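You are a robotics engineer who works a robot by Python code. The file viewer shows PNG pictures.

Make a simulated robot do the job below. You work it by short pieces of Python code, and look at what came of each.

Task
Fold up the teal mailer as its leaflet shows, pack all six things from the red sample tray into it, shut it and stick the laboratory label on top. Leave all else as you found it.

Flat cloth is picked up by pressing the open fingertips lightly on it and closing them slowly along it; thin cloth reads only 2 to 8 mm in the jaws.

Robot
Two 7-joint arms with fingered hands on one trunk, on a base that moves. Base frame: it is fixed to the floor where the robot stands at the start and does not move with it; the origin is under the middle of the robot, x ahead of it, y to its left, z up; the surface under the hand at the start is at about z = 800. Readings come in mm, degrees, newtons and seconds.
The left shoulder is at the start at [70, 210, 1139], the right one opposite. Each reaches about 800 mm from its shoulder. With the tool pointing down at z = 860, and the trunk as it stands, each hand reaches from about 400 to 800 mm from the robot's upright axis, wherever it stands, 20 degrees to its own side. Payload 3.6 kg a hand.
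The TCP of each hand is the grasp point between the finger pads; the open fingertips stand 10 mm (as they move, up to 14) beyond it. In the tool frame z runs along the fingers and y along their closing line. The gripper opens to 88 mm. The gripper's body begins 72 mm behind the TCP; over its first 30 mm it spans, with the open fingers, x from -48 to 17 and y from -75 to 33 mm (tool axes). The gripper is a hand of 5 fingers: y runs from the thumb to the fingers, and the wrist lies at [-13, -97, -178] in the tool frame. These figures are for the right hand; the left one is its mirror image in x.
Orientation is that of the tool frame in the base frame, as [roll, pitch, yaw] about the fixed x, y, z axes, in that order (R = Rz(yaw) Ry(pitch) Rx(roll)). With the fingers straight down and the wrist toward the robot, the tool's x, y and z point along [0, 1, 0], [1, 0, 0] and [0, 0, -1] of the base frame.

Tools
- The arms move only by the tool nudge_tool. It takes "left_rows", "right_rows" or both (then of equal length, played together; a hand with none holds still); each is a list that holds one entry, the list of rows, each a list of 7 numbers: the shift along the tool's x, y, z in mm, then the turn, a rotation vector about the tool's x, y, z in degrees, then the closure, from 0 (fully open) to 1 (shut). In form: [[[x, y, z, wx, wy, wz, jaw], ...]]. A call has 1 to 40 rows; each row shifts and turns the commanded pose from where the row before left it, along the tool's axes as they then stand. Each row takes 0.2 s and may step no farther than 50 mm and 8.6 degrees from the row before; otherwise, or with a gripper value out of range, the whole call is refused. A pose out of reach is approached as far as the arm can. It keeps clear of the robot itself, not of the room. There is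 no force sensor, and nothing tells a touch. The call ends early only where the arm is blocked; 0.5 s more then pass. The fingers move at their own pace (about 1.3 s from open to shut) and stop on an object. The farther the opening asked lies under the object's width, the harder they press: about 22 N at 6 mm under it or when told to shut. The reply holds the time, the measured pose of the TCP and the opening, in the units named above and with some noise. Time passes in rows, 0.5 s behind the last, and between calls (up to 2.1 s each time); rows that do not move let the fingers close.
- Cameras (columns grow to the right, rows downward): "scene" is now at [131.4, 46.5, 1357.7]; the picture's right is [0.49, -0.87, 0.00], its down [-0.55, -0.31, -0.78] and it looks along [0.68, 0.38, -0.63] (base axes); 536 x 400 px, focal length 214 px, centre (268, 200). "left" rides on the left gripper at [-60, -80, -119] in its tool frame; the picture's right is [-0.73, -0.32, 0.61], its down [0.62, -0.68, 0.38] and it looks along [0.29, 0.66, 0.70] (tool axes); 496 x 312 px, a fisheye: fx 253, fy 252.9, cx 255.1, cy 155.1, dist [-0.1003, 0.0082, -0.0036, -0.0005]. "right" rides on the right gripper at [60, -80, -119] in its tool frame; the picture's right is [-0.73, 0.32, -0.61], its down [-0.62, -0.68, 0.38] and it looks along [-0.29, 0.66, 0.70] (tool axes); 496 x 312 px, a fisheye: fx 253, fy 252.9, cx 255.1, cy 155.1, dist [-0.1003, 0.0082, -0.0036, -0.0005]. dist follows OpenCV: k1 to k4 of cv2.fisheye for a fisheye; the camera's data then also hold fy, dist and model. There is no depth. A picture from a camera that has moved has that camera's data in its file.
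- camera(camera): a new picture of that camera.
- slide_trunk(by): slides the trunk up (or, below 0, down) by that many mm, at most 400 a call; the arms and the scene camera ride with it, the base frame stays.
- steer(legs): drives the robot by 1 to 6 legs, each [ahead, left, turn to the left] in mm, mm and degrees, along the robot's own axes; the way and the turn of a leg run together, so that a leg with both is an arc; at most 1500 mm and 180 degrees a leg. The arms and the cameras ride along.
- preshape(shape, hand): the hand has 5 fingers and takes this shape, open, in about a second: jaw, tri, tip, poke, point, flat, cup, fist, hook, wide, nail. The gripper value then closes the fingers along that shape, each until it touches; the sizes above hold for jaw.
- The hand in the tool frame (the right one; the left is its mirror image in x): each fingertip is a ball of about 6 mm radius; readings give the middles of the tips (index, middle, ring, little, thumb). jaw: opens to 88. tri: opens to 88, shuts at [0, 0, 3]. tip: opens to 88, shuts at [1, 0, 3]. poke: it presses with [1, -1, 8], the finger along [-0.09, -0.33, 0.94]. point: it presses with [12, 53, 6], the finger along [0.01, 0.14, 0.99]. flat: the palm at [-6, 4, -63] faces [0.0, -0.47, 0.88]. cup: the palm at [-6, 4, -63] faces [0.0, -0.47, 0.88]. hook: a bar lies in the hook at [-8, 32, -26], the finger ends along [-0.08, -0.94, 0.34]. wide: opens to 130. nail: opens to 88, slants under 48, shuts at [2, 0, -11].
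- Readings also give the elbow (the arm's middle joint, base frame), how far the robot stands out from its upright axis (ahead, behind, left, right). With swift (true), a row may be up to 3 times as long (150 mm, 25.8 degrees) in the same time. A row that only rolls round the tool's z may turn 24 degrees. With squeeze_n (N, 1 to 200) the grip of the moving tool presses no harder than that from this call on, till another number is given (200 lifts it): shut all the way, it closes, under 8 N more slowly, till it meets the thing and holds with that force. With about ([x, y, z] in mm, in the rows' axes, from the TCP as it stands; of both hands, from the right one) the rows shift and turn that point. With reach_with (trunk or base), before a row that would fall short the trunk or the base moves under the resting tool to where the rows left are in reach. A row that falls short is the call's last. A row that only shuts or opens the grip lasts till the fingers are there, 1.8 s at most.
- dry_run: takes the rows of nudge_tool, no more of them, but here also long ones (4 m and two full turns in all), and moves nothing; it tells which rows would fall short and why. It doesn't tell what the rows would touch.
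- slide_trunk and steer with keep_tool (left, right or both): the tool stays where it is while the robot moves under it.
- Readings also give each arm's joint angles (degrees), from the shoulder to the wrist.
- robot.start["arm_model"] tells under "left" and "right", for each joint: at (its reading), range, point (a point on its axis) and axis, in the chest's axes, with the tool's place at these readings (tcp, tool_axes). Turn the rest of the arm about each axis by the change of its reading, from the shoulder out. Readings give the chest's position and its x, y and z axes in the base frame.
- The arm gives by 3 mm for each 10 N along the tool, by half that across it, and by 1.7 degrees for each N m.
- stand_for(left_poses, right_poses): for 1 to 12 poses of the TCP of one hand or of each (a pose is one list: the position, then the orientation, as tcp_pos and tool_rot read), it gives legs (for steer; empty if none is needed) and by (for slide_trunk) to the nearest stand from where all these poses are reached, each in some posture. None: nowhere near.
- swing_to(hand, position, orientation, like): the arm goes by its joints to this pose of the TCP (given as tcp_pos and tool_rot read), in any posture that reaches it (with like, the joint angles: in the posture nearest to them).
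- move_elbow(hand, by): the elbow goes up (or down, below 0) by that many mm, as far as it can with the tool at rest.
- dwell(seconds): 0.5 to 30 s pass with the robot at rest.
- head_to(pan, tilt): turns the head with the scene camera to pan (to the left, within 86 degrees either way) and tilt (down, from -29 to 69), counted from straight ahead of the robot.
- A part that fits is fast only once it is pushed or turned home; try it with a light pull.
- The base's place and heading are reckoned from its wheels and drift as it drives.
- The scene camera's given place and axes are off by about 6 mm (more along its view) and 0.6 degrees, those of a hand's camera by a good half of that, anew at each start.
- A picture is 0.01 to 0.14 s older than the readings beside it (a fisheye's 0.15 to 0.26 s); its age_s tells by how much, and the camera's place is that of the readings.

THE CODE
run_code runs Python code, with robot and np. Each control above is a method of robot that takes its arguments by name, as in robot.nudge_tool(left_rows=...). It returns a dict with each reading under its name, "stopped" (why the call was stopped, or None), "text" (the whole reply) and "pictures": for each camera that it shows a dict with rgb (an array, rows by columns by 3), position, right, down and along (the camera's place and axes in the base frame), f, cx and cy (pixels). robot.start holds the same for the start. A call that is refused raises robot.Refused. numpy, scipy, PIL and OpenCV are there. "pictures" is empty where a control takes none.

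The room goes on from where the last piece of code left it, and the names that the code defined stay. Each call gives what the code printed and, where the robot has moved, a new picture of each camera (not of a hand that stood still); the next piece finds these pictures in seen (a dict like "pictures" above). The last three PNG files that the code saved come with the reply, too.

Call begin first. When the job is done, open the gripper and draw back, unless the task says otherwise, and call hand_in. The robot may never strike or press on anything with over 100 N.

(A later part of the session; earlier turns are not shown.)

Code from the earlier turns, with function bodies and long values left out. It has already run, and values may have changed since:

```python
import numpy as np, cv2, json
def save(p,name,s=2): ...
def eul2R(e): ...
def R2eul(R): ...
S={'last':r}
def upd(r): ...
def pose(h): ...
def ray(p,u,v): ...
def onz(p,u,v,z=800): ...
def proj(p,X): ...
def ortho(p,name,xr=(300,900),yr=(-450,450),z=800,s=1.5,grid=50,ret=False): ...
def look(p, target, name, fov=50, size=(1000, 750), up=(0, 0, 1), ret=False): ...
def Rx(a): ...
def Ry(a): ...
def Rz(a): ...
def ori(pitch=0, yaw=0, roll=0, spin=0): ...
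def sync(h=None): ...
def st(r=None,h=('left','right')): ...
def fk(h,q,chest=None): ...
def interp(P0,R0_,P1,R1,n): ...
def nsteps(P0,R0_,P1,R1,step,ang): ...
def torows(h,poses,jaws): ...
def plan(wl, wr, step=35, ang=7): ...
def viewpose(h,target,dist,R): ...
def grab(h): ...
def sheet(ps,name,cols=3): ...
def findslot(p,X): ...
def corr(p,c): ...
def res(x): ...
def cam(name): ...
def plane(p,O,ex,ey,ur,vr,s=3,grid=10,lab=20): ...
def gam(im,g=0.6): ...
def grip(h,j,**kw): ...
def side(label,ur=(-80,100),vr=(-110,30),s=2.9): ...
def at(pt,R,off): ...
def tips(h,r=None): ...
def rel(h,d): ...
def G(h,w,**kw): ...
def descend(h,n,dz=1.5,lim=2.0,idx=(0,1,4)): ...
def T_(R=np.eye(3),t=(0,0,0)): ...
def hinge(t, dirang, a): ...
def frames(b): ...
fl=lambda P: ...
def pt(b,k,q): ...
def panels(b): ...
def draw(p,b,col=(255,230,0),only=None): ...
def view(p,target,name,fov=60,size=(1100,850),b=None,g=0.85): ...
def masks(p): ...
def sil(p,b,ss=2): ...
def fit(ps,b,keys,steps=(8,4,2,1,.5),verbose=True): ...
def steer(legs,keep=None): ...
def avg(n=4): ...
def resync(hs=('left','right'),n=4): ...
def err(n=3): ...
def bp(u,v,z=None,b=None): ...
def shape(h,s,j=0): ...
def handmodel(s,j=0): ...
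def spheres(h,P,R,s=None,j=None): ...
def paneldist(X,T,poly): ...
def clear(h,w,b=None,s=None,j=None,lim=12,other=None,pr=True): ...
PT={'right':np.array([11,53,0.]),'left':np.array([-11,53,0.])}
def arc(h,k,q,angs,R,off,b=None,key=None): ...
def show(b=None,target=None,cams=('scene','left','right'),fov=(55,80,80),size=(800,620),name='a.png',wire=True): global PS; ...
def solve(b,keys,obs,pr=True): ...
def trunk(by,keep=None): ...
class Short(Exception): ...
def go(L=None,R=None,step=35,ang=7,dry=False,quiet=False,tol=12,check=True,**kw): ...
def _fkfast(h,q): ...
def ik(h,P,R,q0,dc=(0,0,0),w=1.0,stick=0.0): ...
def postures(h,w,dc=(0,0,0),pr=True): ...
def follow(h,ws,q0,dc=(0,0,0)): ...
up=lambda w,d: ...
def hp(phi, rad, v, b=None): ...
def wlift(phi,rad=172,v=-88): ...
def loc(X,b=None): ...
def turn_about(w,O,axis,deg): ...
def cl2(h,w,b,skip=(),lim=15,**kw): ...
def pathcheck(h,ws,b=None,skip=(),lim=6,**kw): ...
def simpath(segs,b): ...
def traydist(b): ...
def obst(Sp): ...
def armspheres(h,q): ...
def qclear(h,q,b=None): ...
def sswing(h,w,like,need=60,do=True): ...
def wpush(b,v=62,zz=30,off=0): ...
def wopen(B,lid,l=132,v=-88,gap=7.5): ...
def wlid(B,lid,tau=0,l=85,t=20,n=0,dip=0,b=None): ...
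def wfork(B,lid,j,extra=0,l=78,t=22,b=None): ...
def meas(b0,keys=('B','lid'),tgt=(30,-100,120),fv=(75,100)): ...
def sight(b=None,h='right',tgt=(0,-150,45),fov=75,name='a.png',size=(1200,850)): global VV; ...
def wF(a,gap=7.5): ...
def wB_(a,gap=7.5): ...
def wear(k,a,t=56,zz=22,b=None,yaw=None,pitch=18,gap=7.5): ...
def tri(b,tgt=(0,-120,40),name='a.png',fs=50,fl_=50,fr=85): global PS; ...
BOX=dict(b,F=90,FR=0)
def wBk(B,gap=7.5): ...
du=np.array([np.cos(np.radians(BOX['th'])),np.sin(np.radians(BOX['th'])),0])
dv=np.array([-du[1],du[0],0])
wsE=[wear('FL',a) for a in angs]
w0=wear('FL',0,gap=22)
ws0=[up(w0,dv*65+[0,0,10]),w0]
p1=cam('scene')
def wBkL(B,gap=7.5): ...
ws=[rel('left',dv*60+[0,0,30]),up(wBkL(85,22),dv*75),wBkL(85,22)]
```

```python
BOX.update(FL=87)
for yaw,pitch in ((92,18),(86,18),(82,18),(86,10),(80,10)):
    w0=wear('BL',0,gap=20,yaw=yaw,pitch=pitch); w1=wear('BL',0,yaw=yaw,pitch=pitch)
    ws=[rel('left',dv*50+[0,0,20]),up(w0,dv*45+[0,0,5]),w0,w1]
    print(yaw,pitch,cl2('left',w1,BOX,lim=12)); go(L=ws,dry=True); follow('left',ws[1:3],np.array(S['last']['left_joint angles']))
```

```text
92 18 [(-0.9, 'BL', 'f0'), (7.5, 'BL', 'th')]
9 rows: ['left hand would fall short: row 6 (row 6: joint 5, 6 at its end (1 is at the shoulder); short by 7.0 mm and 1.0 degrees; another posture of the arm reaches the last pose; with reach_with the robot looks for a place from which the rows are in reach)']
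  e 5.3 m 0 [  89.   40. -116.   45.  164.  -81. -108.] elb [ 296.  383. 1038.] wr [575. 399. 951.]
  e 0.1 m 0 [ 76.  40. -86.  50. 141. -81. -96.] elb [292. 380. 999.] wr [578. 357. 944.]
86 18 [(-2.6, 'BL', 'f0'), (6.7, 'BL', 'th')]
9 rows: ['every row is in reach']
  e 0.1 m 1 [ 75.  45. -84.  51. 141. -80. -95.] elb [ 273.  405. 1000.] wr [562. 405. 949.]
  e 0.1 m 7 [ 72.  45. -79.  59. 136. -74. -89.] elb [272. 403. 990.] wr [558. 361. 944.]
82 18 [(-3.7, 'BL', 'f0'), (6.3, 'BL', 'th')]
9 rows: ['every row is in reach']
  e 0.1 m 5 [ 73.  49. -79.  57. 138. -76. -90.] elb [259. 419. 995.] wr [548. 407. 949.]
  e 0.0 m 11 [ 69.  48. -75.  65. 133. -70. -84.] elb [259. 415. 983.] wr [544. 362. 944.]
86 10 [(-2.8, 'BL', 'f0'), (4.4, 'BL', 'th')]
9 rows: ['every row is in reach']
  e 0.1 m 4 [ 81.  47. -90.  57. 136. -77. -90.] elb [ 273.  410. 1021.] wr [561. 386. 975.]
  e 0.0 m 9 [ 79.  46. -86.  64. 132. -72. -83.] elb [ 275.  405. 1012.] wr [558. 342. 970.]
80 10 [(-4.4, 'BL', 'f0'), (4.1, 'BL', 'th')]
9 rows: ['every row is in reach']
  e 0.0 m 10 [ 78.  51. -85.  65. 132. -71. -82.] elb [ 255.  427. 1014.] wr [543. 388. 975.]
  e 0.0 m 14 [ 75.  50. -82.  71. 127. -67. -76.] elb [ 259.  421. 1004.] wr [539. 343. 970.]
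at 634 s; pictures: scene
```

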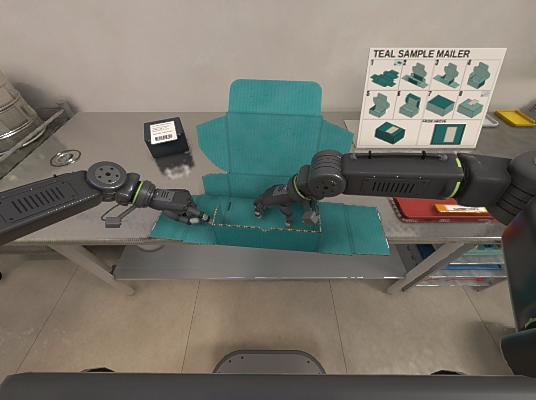

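```python
def wBL(a,gap=7.5): return wear('BL',a,gap=gap,yaw=np.interp(a,[0,60,120],[85,85,80]))
w0=wBL(0,24)
ws0=[rel('left',dv*50+[0,0,20]),up(w0,dv*45+[0,0,5]),w0]
pathcheck('left',ws0,lim=10)
angs=list(range(0,121,10))+[125]; wsE=[wBL(a) for a in angs]
for a,w in list(zip(angs,wsE))[::2]: print(a,cl2('left',w,dict(BOX,BL=a),lim=10))
G('left',ws0,step=25)
tri(BOX,tgt=(60,140,40),fs=45,fl_=70,fr=60)
```

```text
left path 17 steps; worst []
0 [(-2.9, 'BL', 'f0'), (6.6, 'BL', 'th')]
20 [(0.2, 'BL', 'f0')]
40 [(0.2, 'BL', 'f0')]
60 [(0.2, 'BL', 'f0')]
80 [(0.2, 'BL', 'f0')]
100 [(0.2, 'BL', 'f0')]
120 [(0.2, 'BL', 'f0')]
left [545.7, 212.3, 802.1] [162.2, 0.1, 0.4] gap 80.5 err [-1.  -1.2 -2.3] [0.2 0.1 0.1] q [74.2, 45.5, -84.6, 60.5, 139.4, -71.2, -89.7] elb [272.4, 406.8, 998.6]
at 637 s; pictures: scene, left, a.png
```

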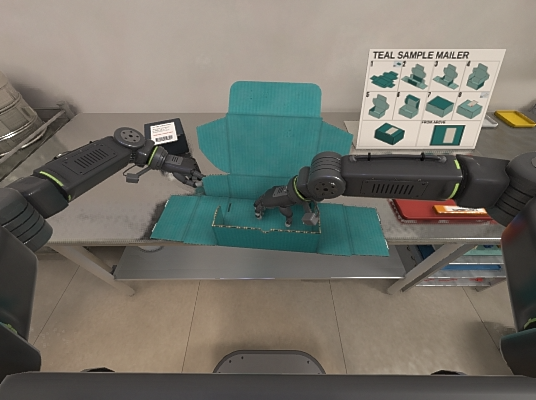

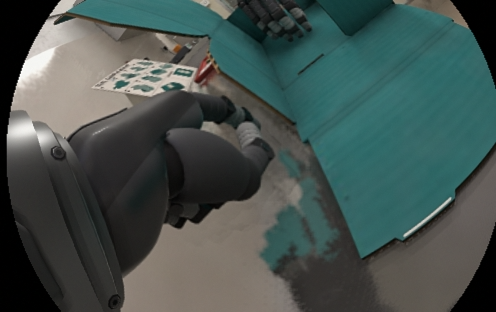

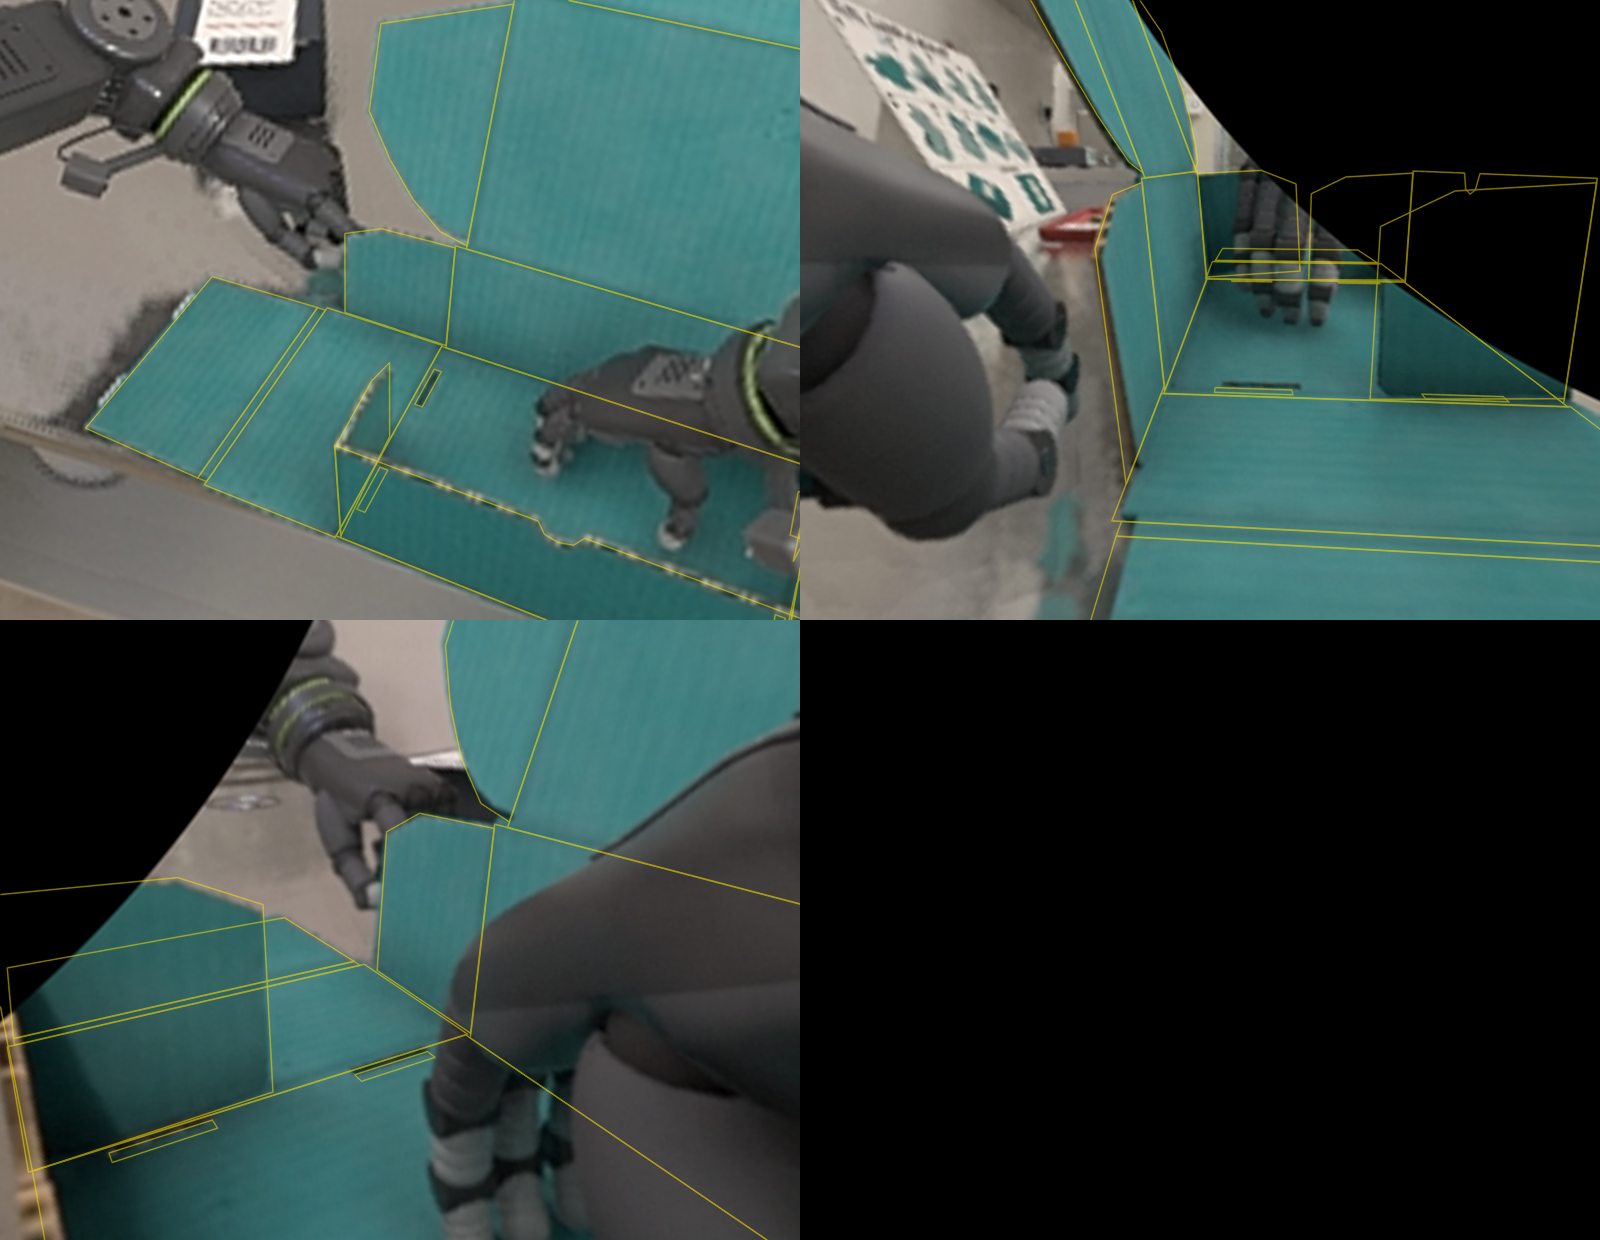

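```python
G('left',wsE,step=9,ang=4)
p1=cam('scene')
G('left',[wBL(a) for a in (110,95,80,68)],step=10,ang=4)
tri(dict(BOX,BL=86),tgt=(30,120,40),fs=35,fl_=70,fr=60)
view(p1,bp(30,100,840),'b.png',fov=35,size=(800,620),b=dict(BOX,BL=125));
```

```text
left [461.7, 138.8, 808.4] [161.9, 0.1, 5.2] gap 80.5 err [-0.2  0.2 -2.5] [-0.1  0.1 -0.1] q [73.9, 57.8, -88.0, 98.0, 130.8, -46.9, -68.9] elb [228.9, 454.7, 1009.7]
left [470.0, 191.0, 810.1] [161.9, 0.2, 1.0] gap 0.0 err [-1.3 -0.6 -0.7] [-0.1  0.2  0. ] q [72.4, 59.4, -85.3, 89.0, 136.5, -58.5, -80.4] elb [215.6, 456.1, 1009.6]
at 645 s; pictures: scene, left, a.png, b.png
```

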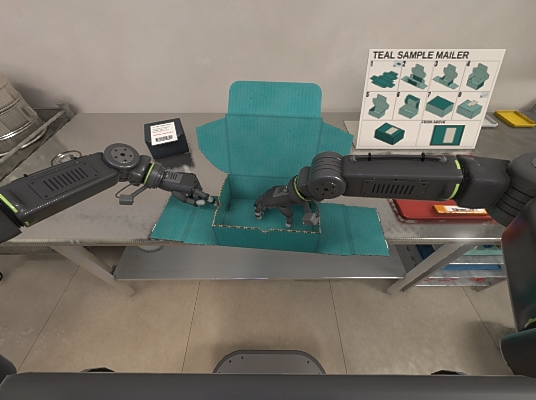

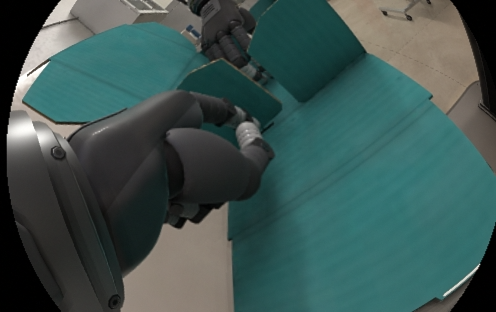

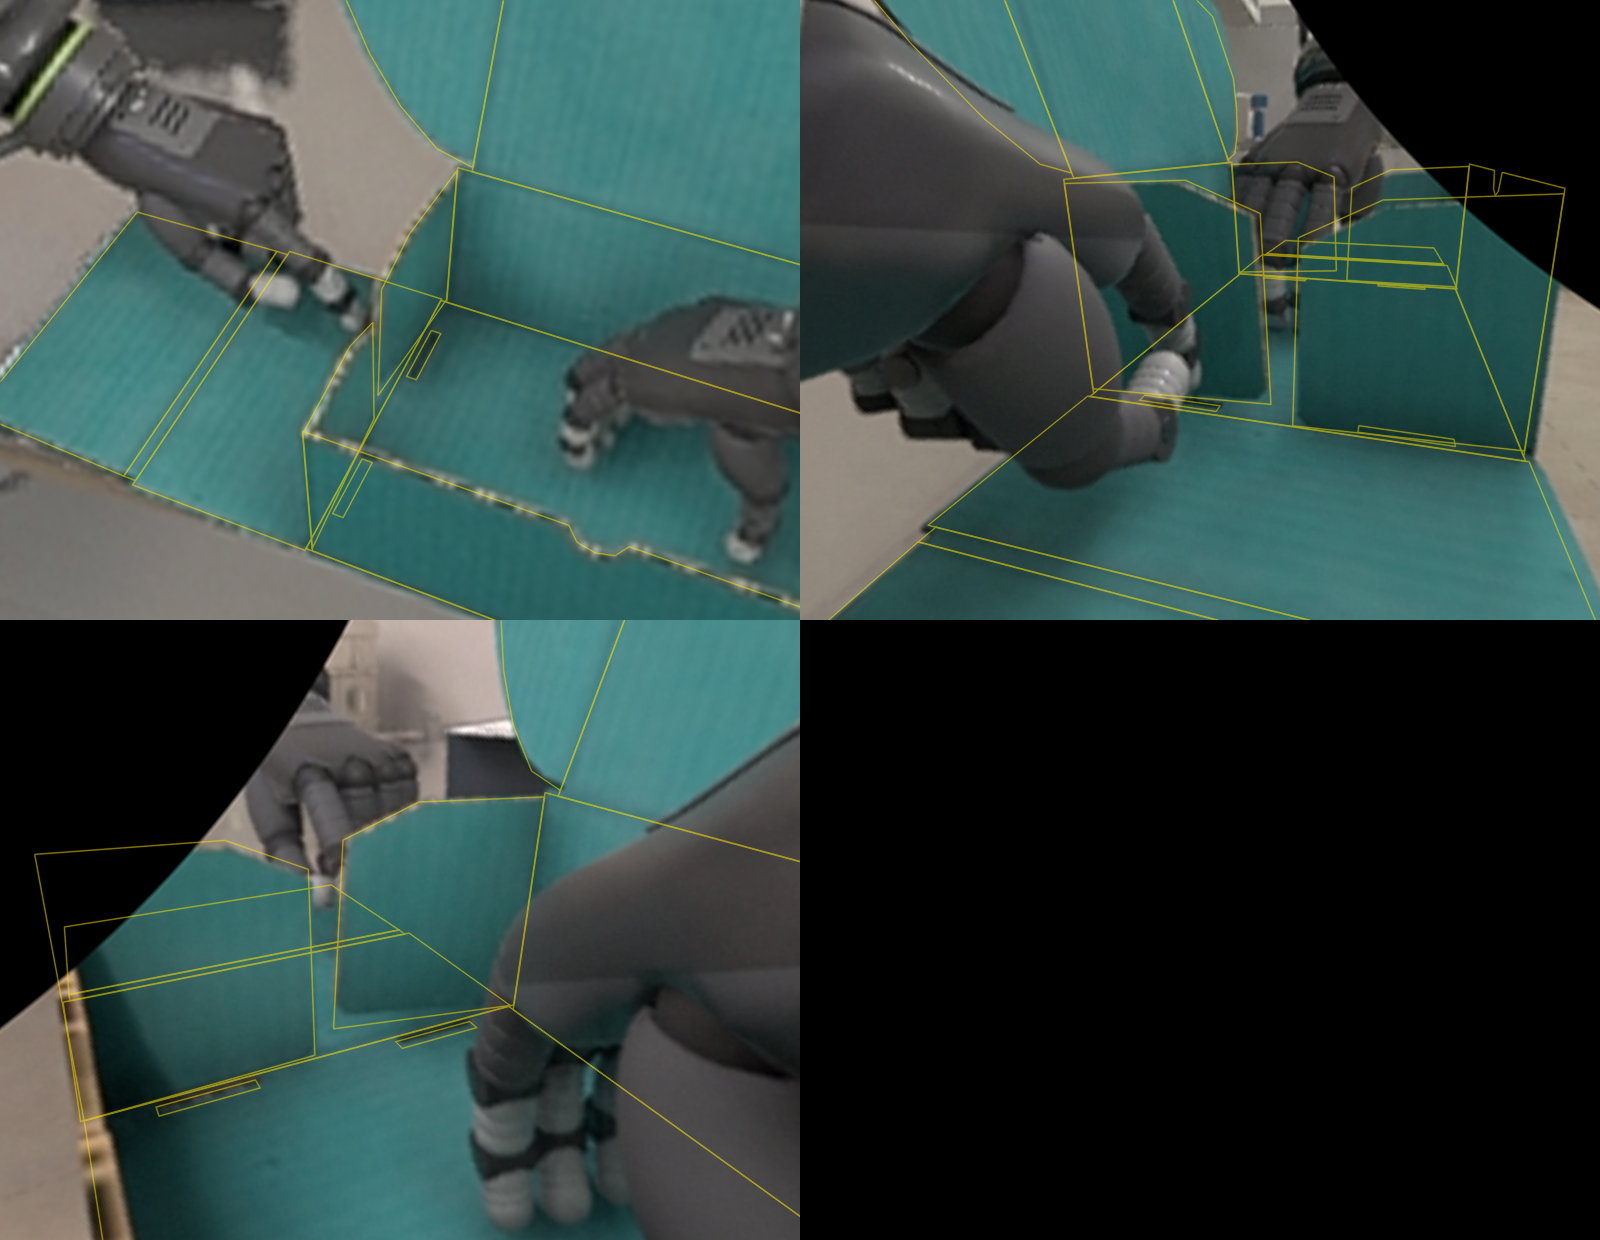

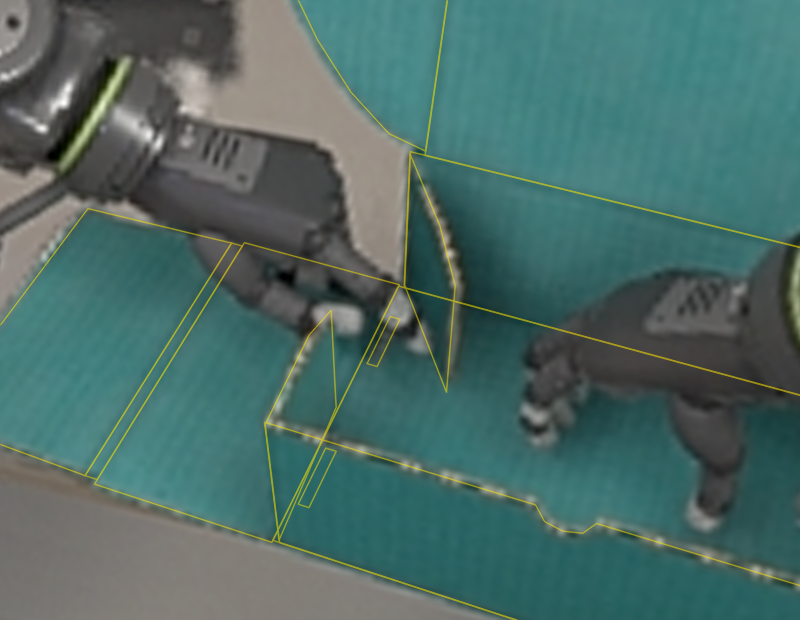

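```python
BOX.update(BL=84)
def wBp(B,gap=7.5,s=48,lat=103,pitch=18,yaw=88,b=None):
    b=dict(b or BOX,B=B); return at(pt(b,'B',(s,lat,-gap)),ori(pitch,-yaw+b['th']),PT['left'])
q0=np.array(S['last']['left_joint angles'])
for s,pitch,yaw in ((48,18,88),(48,25,90),(40,18,92),(55,25,92)):
    for B,gap in ((85,18),(85,7.5),(88.5,7.5)):
        w=wBp(B,gap,s=s,pitch=pitch,yaw=yaw); print(s,pitch,yaw,B,gap,cl2('left',w,dict(BOX,B=B),lim=12)); 
    follow('left',[wBp(85,18,s=s,pitch=pitch,yaw=yaw)],q0)
def wFp(F,gap=7.5,s=70,lat=-88,pitch=0,yaw=75,b=None):
    b=dict(b or BOX,F=F); return at(pt(b,'F',(s,lat,gap)),ori(pitch,-yaw+b['th']),PT['left'])
for yaw in (75,90,100):
    w=wFp(91,yaw=yaw); print(w[0].round(),cl2('left',w,BOX,lim=15)); follow('left',[w],q0)
```

```text
48 18 88 85 18 [(-1.8, 'DL', 'palm'), (1.5, 'DL', 'f0'), (8.8, 'B', 'f0'), (8.8, 'BL', 'f0')]
48 18 88 85 7.5 [(-8.3, 'DL', 'palm'), (-3.5, 'DL', 'f0'), (-1.6, 'B', 'f0'), (-1.5, 'BL', 'f0'), (6.1, 'DL', 'curl1')]
48 18 88 88.5 7.5 [(-6.9, 'DL', 'palm'), (-3.5, 'DL', 'f0'), (-0.2, 'B', 'f0'), (-0.1, 'BL', 'f0'), (6.9, 'lid', 'f0')]
  e 0.0 m 11 [ 73.  41. -78.  67. 132. -70. -80.] elb [284. 388. 996.] wr [560. 292. 970.]
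48 25 90 85 18 [(6.0, 'DL', 'palm'), (8.7, 'DL', 'f0'), (9.5, 'B', 'f0'), (9.5, 'BL', 'f0')]
48 25 90 85 7.5 [(-1.0, 'B', 'f0'), (-0.9, 'BL', 'f0'), (1.2, 'DL', 'palm'), (3.2, 'DL', 'f0'), (9.8, 'lid', 'f0')]
48 25 90 88.5 7.5 [(-0.1, 'B', 'f0'), (0.2, 'BL', 'f0'), (2.4, 'DL', 'palm'), (4.2, 'DL', 'f0'), (10.4, 'lid', 'f0')]
  e 0.1 m 7 [ 70.  39. -74.  61. 137. -74. -87.] elb [286. 378. 979.] wr [567. 304. 945.]
40 18 92 85 18 [(4.8, 'DL', 'palm'), (8.0, 'DL', 'f0'), (9.7, 'B', 'f0'), (9.7, 'BL', 'f0')]
40 18 92 85 7.5 [(-2.1, 'DL', 'palm'), (-0.8, 'B', 'f0'), (-0.8, 'BL', 'f0'), (2.3, 'DL', 'f0'), (11.0, 'lid', 'f0')]
40 18 92 88.5 7.5 [(0.0, 'B', 'f0'), (0.0, 'DL', 'palm'), (0.6, 'BL', 'f0'), (3.5, 'DL', 'f0'), (11.7, 'lid', 'f0')]
  e 0.1 m 8 [ 75.  38. -81.  61. 135. -73. -86.] elb [295. 374. 998.] wr [572. 289. 962.]
55 25 92 85 18 [(3.3, 'DL', 'palm'), (6.1, 'DL', 'f0'), (9.9, 'B', 'f0'), (10.0, 'BL', 'f0')]
55 25 92 85 7.5 [(-3.4, 'DL', 'palm'), (-1.7, 'DL', 'f0'), (-0.6, 'B', 'f0'), (-0.5, 'BL', 'f0'), (5.9, 'lid', 'f0')]
55 25 92 88.5 7.5 [(-1.6, 'DL', 'palm'), (-0.1, 'DL', 'f0'), (0.1, 'B', 'f0'), (0.6, 'BL', 'f0'), (6.7, 'lid', 'f0')]
  e 0.1 m 5 [ 72.  38. -76.  58. 139. -76. -89.] elb [293. 371. 986.] wr [575. 302. 952.]
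[361. 148. 871.] [(-0.0, 'F', 'f0'), (1.9, 'F', 'th'), (3.2, 'FL', 'th'), (9.7, 'FL', 'curl1')]
  e 0.0 m 16 [ 85.  69. -87. 128. 102. -56. -25.] elb [ 183.  482. 1050.] wr [ 356.  246. 1049.]
[375. 146. 871.] [(-0.0, 'F', 'f0'), (2.1, 'F', 'th'), (3.0, 'FL', 'th'), (8.9, 'FL', 'curl1'), (13.6, 'FL', 'curl2')]
  e 0.0 m 21 [ 90.  63. -92. 119. 115. -60. -46.] elb [ 209.  467. 1060.] wr [ 395.  242. 1049.]
[384. 143. 871.] [(-0.0, 'F', 'f0'), (3.2, 'FL', 'th'), (4.4, 'F', 'th'), (9.0, 'FL', 'curl1'), (14.1, 'FL', 'curl2')]
  e 0.0 m 17 [ 94.  59. -97. 113. 121. -64. -59.] elb [ 228.  453. 1070.] wr [ 421.  233. 1049.]
at 645 s; pictures: none, as the robot has not moved
```

```python
kw=dict(s=42,pitch=27,yaw=89,lat=104)
w0=wBp(85,17,**kw)
ws0=[rel('left',dv*12+[0,0,5]),up(w0,dv*50),w0]
pathcheck('left',ws0,lim=8)
G('left',ws0,step=20)
G('left',[wBp(85,9,**kw),wBp(88,**kw)],step=3)
b=fit([cam('scene')],dict(BOX,B=88),['x','y','th','B','lid'])
tri(b,tgt=(60,120,60),fs=45,fl_=70,fr=70)
```

```text
left path 10 steps; worst []
left [538.6, 142.8, 812.4] [152.9, 0.0, -3.5] gap 0.0 err [-0.7 -0.3 -4.9] [-0.1  0.   0.2] q [71.8, 41.2, -82.3, 62.7, 145.7, -69.3, -91.5] elb [281.4, 385.1, 982.3]
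left [527.4, 142.8, 816.0] [153.0, 0.0, -3.5] gap 80.7 err [-0.3 -1.3 -2.7] [-0.   0.   0.2] q [71.3, 43.6, -82.0, 67.1, 145.3, -67.7, -90.4] elb [275.2, 396.5, 984.9]
{'x': 419.5, 'y': 1.0, 'th': -4.7, 'B': 89, 'lid': -15} cost 2725
at 649 s; pictures: scene, left, a.png
```

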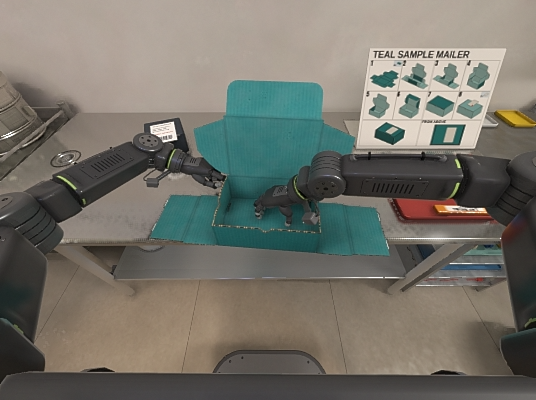

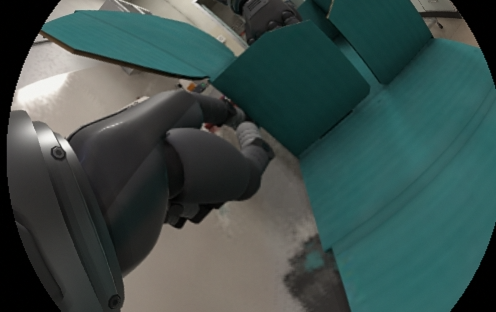

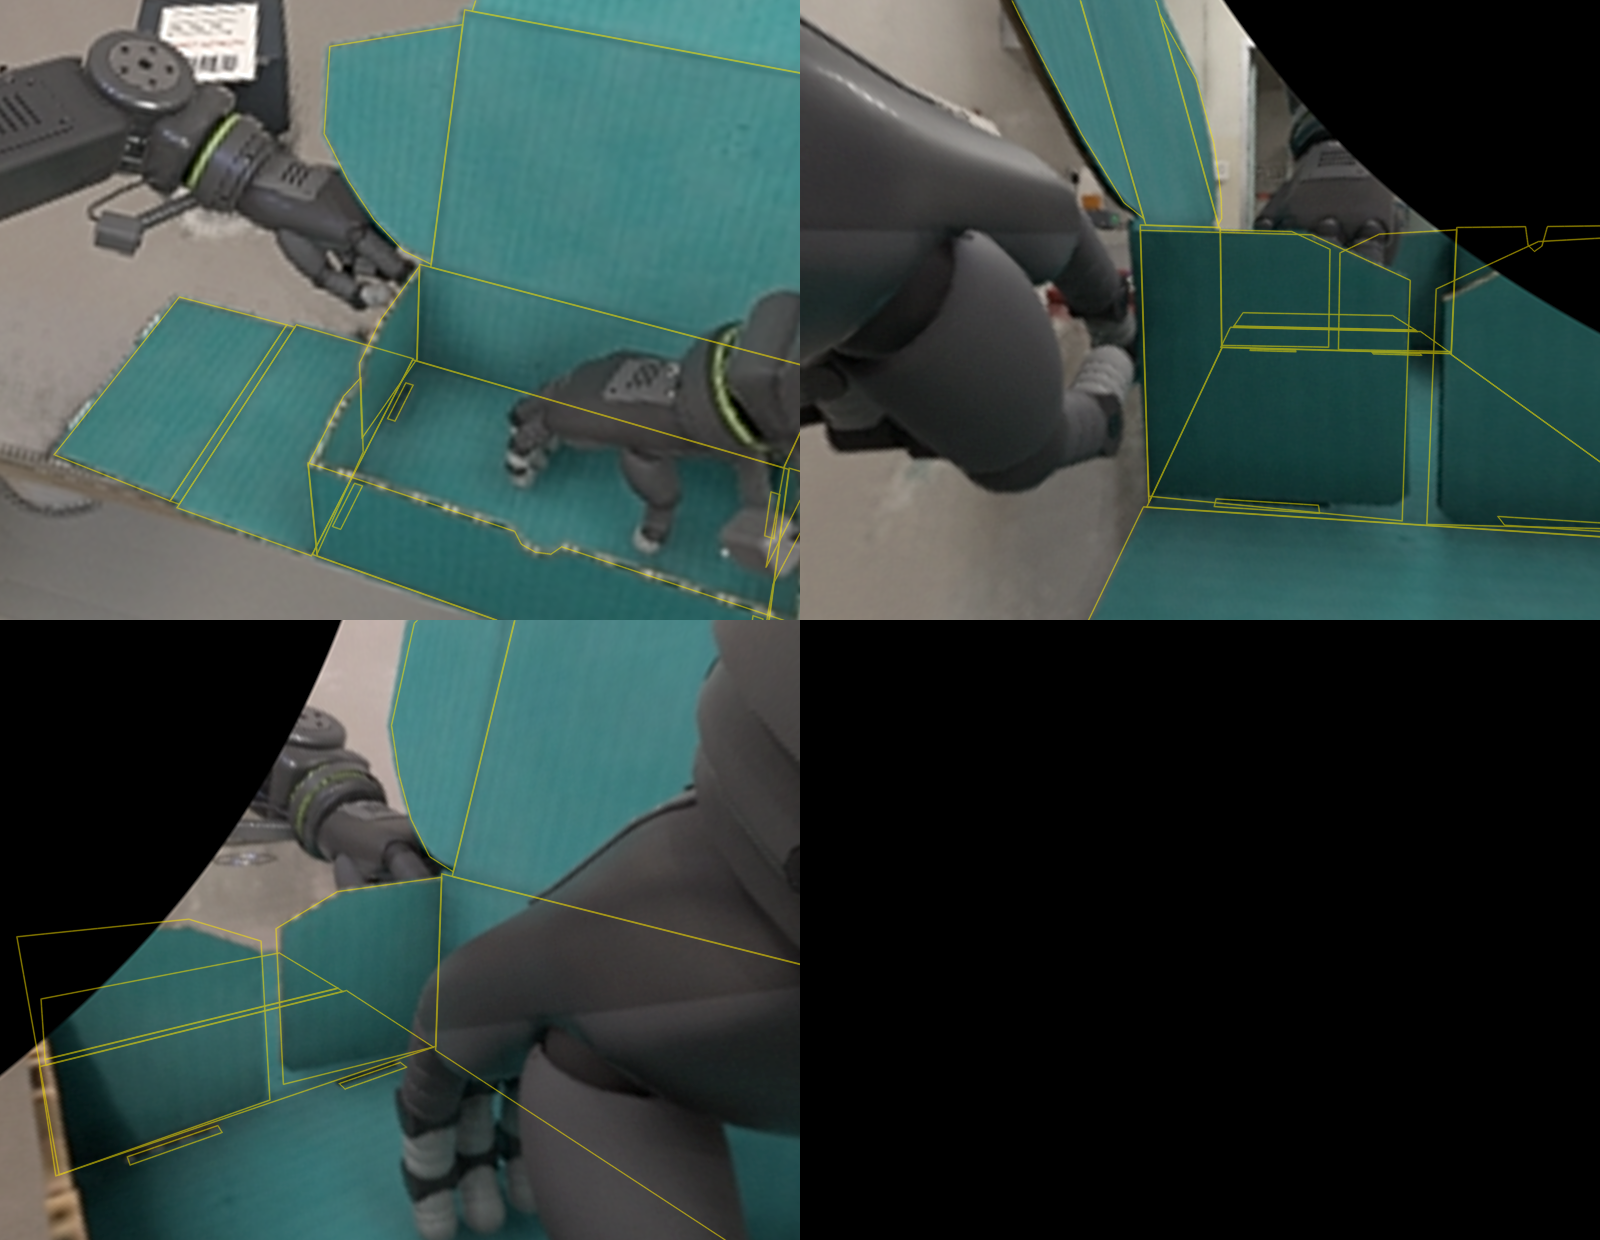

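```python
BOX.update(x=419.7,B=89,lid=-15.3)
G('right',[rel('right',[0,0,12]),rel('right',-du*8+[0,0,35])],step=10)
G('left',[rel('left',-du*18)],step=3)
G('left',[rel('left',du*10)],step=5)
b=fit([cam('scene')],dict(BOX,x=411,th=-1.5),['x','y','th','B','lid'])
tri(b,tgt=(0,60,40),fs=70,fl_=80,fr=80)
print(pt(b,'IL',(45,75)),pt(b,'IR',(45,-75)))
```

```text
right [413.5, -13.8, 841.6] [179.8, -0.3, 160.3] gap 61.2 err [ 0.7 -0.3 -1.9] [ 0.3  0.2 -0. ] q [91.0, 39.2, -98.5, 116.8, 81.0, -45.8, 10.1] elb [298.8, -384.0, 1058.3]
left [509.4, 145.4, 816.0] [153.0, -0.1, -3.6] gap 80.7 err [-0.4 -0.1 -2.7] [-0.  -0.1  0.1] q [70.2, 47.5, -81.5, 74.2, 144.6, -64.9, -88.8] elb [263.2, 414.2, 987.1]
left [520.2, 144.0, 817.3] [153.0, 0.0, -3.6] gap 80.7 err [ 0.5 -0.7 -1.4] [-0.   0.   0.1] q [70.6, 45.5, -81.1, 70.8, 144.5, -66.4, -89.0] elb [267.6, 406.0, 985.4]
{'x': 409, 'y': -1.5, 'th': -0.8, 'B': 91, 'lid': -16.8} cost 2813
[337.3 252.5 801. ] [ 330.7 -253.5  801. ]
at 654 s; pictures: scene, right, left, a.png
```

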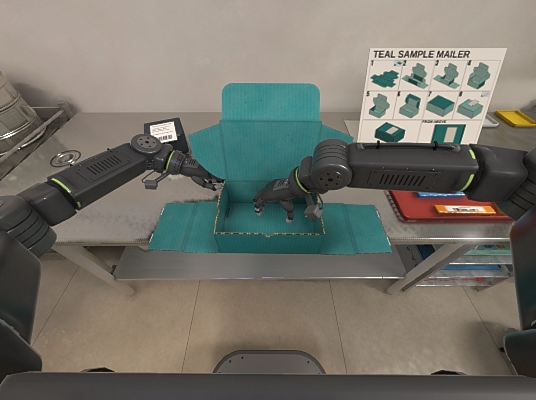

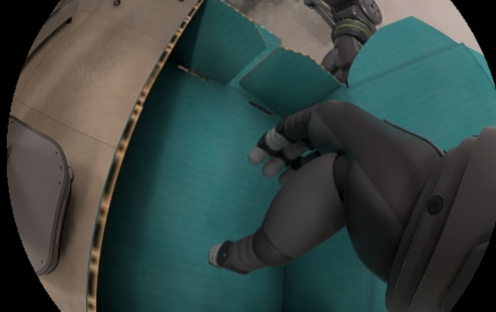

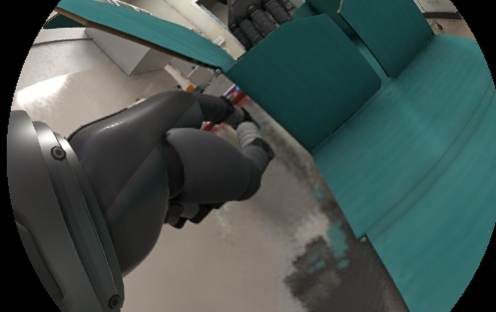

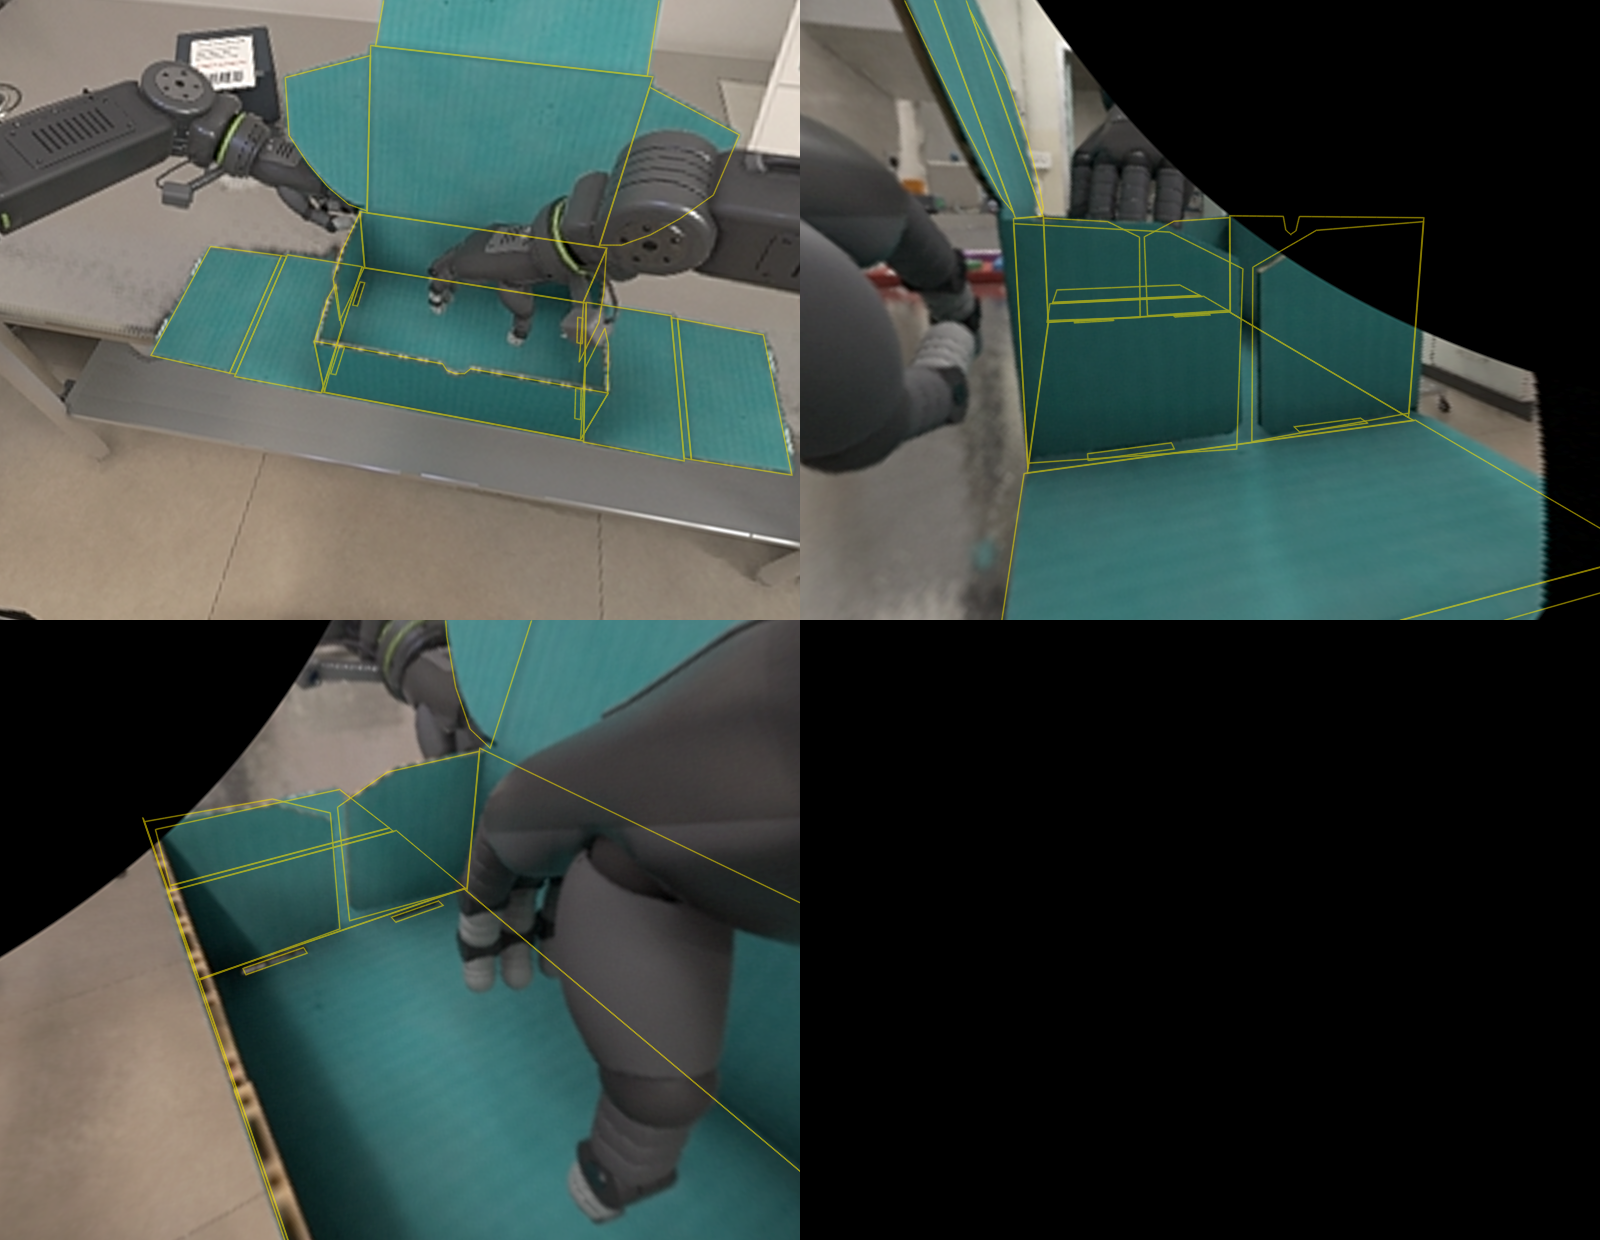

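```python
BOX.update(x=409,y=-1.5,th=-0.8,B=89,lid=-15.3)
du=np.array([np.cos(np.radians(BOX['th'])),np.sin(np.radians(BOX['th'])),0]); dv=np.array([-du[1],du[0],0])
print(S['last']['chest position'],S['last']['robot x, y, heading'])
def stA(side,Sa,ph,b=None): return dict(b or BOX,**{'S'+side:Sa,'I'+side:ph})
def wA(side,Sa,ph,pitch=50,yaw=25,s=45,inn=16,gap=7.5,b=None):
    h='left' if side=='L' else 'right'; sg=1 if side=='L' else -1
    bb=stA(side,Sa,ph,b); return at(pt(bb,'I'+side,(s,sg*(74-inn),-gap)),ori(pitch,-sg*yaw+bb['th']),PT[h])
SEQ=[(0,0),(10,4),(20,8),(30,12),(45,16),(60,18),(75,20),(90,20),(90,40),(90,60),(90,80),(90,90)]
q0=np.array(S['last']['left_joint angles'])
for dx,dz in ((0,0),(-60,0),(-100,0),(-60,80),(-100,80)):
  for pitch,yaw in ((45,20),(45,40),(55,20),(55,40),(35,40)):
    q=q0; ms=[]; em=0
    for Sa,ph in SEQ:
        w=wA('L',Sa,ph,pitch,yaw); q,e,m,pts=ik('left',w[0],w[1],q,(dx,0,dz)); ms.append(m); em=max(em,e)
    print(dx,dz,pitch,yaw,'e %.1f'%em,'m',np.round(ms[::3]+ms[-1:]),q.round())
```

```text
[-23.0, -1.2, 1058.9] [-26.3, -3.7, -0.3]
0 0 45 20 e 71.0 m [14.  0.  0.  0.  0.] [-10.  53. -50. 144. 111.  45. -91.]
0 0 45 40 e 33.6 m [26. 12.  0.  0.  0.] [-27.  27.   2. 144.  69. -35. -37.]
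0 0 55 20 e 45.4 m [20.  5.  0.  0.  0.] [-14.  50. -46. 144. 104.  43. -89.]
0 0 55 40 e 69.7 m [0. 0. 0. 0. 0.] [  9.  74. -58. 144. 105.  32. -62.]
0 0 35 40 e 45.3 m [20.  8.  0.  0.  0.] [-17.  53.  -5. 144.  60. -30.  -6.]
-60 0 45 20 e 41.5 m [19.  6.  0.  0.  0.] [ 21.  58. -64. 144. 141.  54. -98.]
-60 0 45 40 e 0.2 m [31. 20.  3.  0.  3.] [  4.  64. -33. 141.  -3. -22.  55.]
-60 0 55 20 e 19.7 m [27. 11.  0.  0.  1.] [  8.  54. -54. 143. 129.  50. -97.]
-60 0 55 40 e 0.0 m [26. 25.  7.  5.  8.] [ -8.  53. -24. 136. -17.  -9.  58.]
-60 0 35 40 e 8.5 m [27. 16.  1.  0.  0.] [ 13.  65. -33. 144.  23. -33.  39.]
-100 0 45 20 e 14.2 m [24. 11.  0.  0.  1.] [ 38.  59. -72. 143. 153.  59. -98.]
-100 0 45 40 e 0.0 m [33. 26. 10.  8. 10.] [ 13.  60. -37. 134.   9. -20.  46.]
-100 0 55 20 e 0.1 m [31. 17.  2.  3.  7.] [ 19.  54. -59. 137. 134.  49. -94.]
-100 0 55 40 e 0.0 m [27. 31. 14. 12. 15.] [  2.  51. -28. 129.  -1.  -9.  46.]
-100 0 35 40 e 0.0 m [34. 22.  8.  6.  7.] [ 29.  65. -47. 137.  24. -31.  43.]
-60 80 45 20 e 0.1 m [35. 18.  2.  3.  7.] [  8.  54. -60. 137. 132.  49. -97.]
-60 80 45 40 e 0.0 m [28. 31. 12. 11. 14.] [ -5.  56. -34. 130. -22. -12.  62.]
-60 80 55 20 e 0.0 m [37. 25.  8. 10. 15.] [ -5.  47. -48. 129. 109.  38. -84.]
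-60 80 55 40 e 0.0 m [21. 28. 18. 17. 21.] [-20.  24.  -9. 123.  96. -21. -75.]
-60 80 35 40 e 0.0 m [34. 25.  8.  6.  9.] [  9.  63. -44. 135.  -0. -24.  51.]
-100 80 45 20 e 0.1 m [39. 23.  7.  9. 13.] [ 20.  54. -66. 131. 137.  49. -93.]
-100 80 45 40 e 0.0 m [29. 35. 19. 17. 20.] [  5.  53. -38. 124.  -7. -10.  51.]
-100 80 55 20 e 0.0 m [29. 30. 14. 16. 20.] [ -9.  35. -34. 124. -62. -24.  83.]
-100 80 55 40 e 0.0 m [22. 29. 24. 23. 27.] [-12.  24. -11. 117.  94. -21. -71.]
-100 80 35 40 e 0.0 m [35. 31. 15. 13. 15.] [ 16.  59. -46. 129.  12. -23.  41.]
at 654 s; pictures: none, as the robot has not moved
```

```python
for pitch,yaw in ((35,40),(35,50),(40,55),(45,60),(30,45),(40,45)):
    print('--',pitch,yaw)
    for Sa,ph,gap in ((0,0,14),(0,0,7.5),(20,8,7.5),(45,16,7.5),(90,20,7.5),(90,60,7.5),(90,90,7.5)):
        w=wA('L',Sa,ph,pitch,yaw,gap=gap); print('  ',Sa,ph,gap,cl2('left',w,stA('L',Sa,ph),lim=8))
    q=q0; o=[]
    for Sa,ph in SEQ:
        w=wA('L',Sa,ph,pitch,yaw); q,e,m,pts=ik('left',w[0],w[1],q,(-90,0,50),stick=0.02); o.append(q.round())
    print(o[0],o[4],o[7],o[-1])
```

```text
-- 35 40
   0 0 14 [(-6.0, 'IL', 'f0'), (3.2, 'IL', 'curl1'), (6.0, 'table', 'f0')]
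   0 0 7.5 [(-6.4, 'IL', 'f0'), (0.0, 'IL', 'curl1'), (6.0, 'table', 'f0'), (7.0, 'IL', 'th')]
   20 8 7.5 [(-6.8, 'IL', 'f0')]
   45 16 7.5 [(-0.7, 'IL', 'f0')]
   90 20 7.5 [(0.2, 'IL', 'f0')]
   90 60 7.5 [(0.2, 'IL', 'f0')]
   90 90 7.5 [(0.2, 'IL', 'f0'), (2.4, 'IL', 'curl1'), (2.4, 'ML', 'curl1'), (4.2, 'SL', 'curl1'), (5.9, 'F', 'curl1')]
[-20.  53.   1. 105. 122. -29. -80.] [-19.  49.  13. 124.  88. -38. -37.] [ -4.  46.  -5. 137.  54. -42.  -3.] [ -0.  45. -20. 134.  38. -36.   7.]
-- 35 50
   0 0 14 [(-6.0, 'IL', 'f0'), (-0.7, 'table', 'curl3'), (3.6, 'IL', 'curl1'), (7.0, 'IL', 'th')]
   0 0 7.5 [(-6.4, 'IL', 'f0'), (1.0, 'IL', 'curl1'), (2.9, 'table', 'curl3'), (3.6, 'IL', 'th')]
   20 8 7.5 [(-7.3, 'IL', 'f0')]
   45 16 7.5 [(0.0, 'IL', 'f0')]
   90 20 7.5 [(0.2, 'IL', 'f0')]
   90 60 7.5 [(0.2, 'IL', 'f0')]
   90 90 7.5 [(0.2, 'IL', 'f0'), (0.8, 'ML', 'curl1'), (0.9, 'IL', 'curl1'), (1.4, 'SL', 'curl1'), (4.0, 'F', 'curl1')]
[-12.  56.  -5.  96. 130. -41. -88.] [-12.  53.   9. 116. 106. -44. -54.] [  2.  54.  -9. 129.  77. -37. -21.] [  6.  52. -23. 128.  64. -31. -14.]
-- 40 55
   0 0 14 [(-6.9, 'IL', 'f0'), (-6.0, 'table', 'curl3'), (6.8, 'IL', 'curl1'), (8.0, 'IL', 'th')]
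   0 0 7.5 [(-5.9, 'IL', 'f0'), (-3.5, 'table', 'curl3'), (3.2, 'IL', 'th'), (3.6, 'IL', 'curl1')]
   20 8 7.5 [(-7.2, 'IL', 'f0')]
   45 16 7.5 [(0.2, 'IL', 'f0')]
   90 20 7.5 [(0.2, 'IL', 'f0')]
   90 60 7.5 [(0.2, 'IL', 'f0')]
   90 90 7.5 [(-1.6, 'IL', 'curl1'), (-1.6, 'ML', 'curl1'), (-1.2, 'SL', 'curl1'), (0.2, 'IL', 'f0'), (1.8, 'IL', 'th')]
[ -6.  52.  -8.  88. 136. -51. -97.] [ -9.  50.   7. 110. 115. -50. -66.] [  1.  50.  -8. 124.  93. -38. -40.] [  4.  47. -19. 122.  85. -31. -38.]
-- 45 60
   0 0 14 [(-7.0, 'table', 'curl3'), (-6.3, 'IL', 'f0')]
   0 0 7.5 [(-7.0, 'table', 'curl3'), (-6.3, 'IL', 'f0'), (3.8, 'IL', 'th'), (6.1, 'IL', 'curl1')]
   20 8 7.5 [(-5.5, 'IL', 'f0')]
   45 16 7.5 [(0.2, 'IL', 'f0')]
   90 20 7.5 [(0.2, 'IL', 'f0')]
   90 60 7.5 [(0.2, 'IL', 'f0'), (6.6, 'IL', 'th'), (7.3, 'ML', 'th')]
   90 90 7.5 [(-4.3, 'ML', 'curl1'), (-4.2, 'SL', 'curl1'), (-3.6, 'IL', 'curl1'), (-2.1, 'IL', 'th'), (-1.3, 'F', 'th')]
[   1.   51.  -13.   79.  142.  -60. -104.] [ -4.  48.   4. 103. 124. -56. -76.] [  2.  45.  -7. 118. 106. -43. -55.] [  2.  40. -14. 116.  99. -40. -57.]
-- 30 45
   0 0 14 [(-6.9, 'IL', 'f0'), (0.7, 'IL', 'curl1'), (5.3, 'table', 'curl3'), (6.4, 'IL', 'th')]
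   0 0 7.5 [(-6.7, 'IL', 'f0'), (-1.1, 'IL', 'curl1'), (4.5, 'IL', 'th'), (6.0, 'table', 'f0')]
   20 8 7.5 [(-7.0, 'IL', 'f0')]
   45 16 7.5 [(-1.1, 'IL', 'f0')]
   90 20 7.5 [(0.2, 'IL', 'f0')]
   90 60 7.5 [(0.2, 'IL', 'f0')]
   90 90 7.5 [(0.2, 'IL', 'f0'), (4.3, 'IL', 'curl1'), (4.3, 'ML', 'curl1'), (5.9, 'SL', 'curl1')]
[-15.  63.  -8. 103. 128. -29. -80.] [-16.  59.   9. 122.  95. -38. -38.] [  4.  57. -12. 134.  63. -41.  -2.] [ 10.  54. -28. 132.  47. -36.   7.]
-- 40 45
   0 0 14 [(-6.9, 'IL', 'f0'), (5.5, 'IL', 'curl1'), (5.8, 'table', 'curl3')]
   0 0 7.5 [(-5.9, 'IL', 'f0'), (2.1, 'IL', 'curl1'), (6.0, 'table', 'f0'), (6.6, 'IL', 'th')]
   20 8 7.5 [(-7.3, 'IL', 'f0')]
   45 16 7.5 [(0.2, 'IL', 'f0')]
   90 20 7.5 [(0.2, 'IL', 'f0')]
   90 60 7.5 [(0.2, 'IL', 'f0')]
   90 90 7.5 [(-2.6, 'IL', 'curl1'), (-2.6, 'ML', 'curl1'), (-1.8, 'SL', 'curl1'), (0.2, 'IL', 'f0'), (0.4, 'F', 'curl1')]
[-16.  46.   3.  97. 126. -41. -89.] [-16.  44.  13. 118. 101. -43. -54.] [ -6.  44.  -3. 132.  70. -37. -21.] [ -3.  43. -17. 129.  57. -30. -15.]
at 654 s; pictures: none, as the robot has not moved
```

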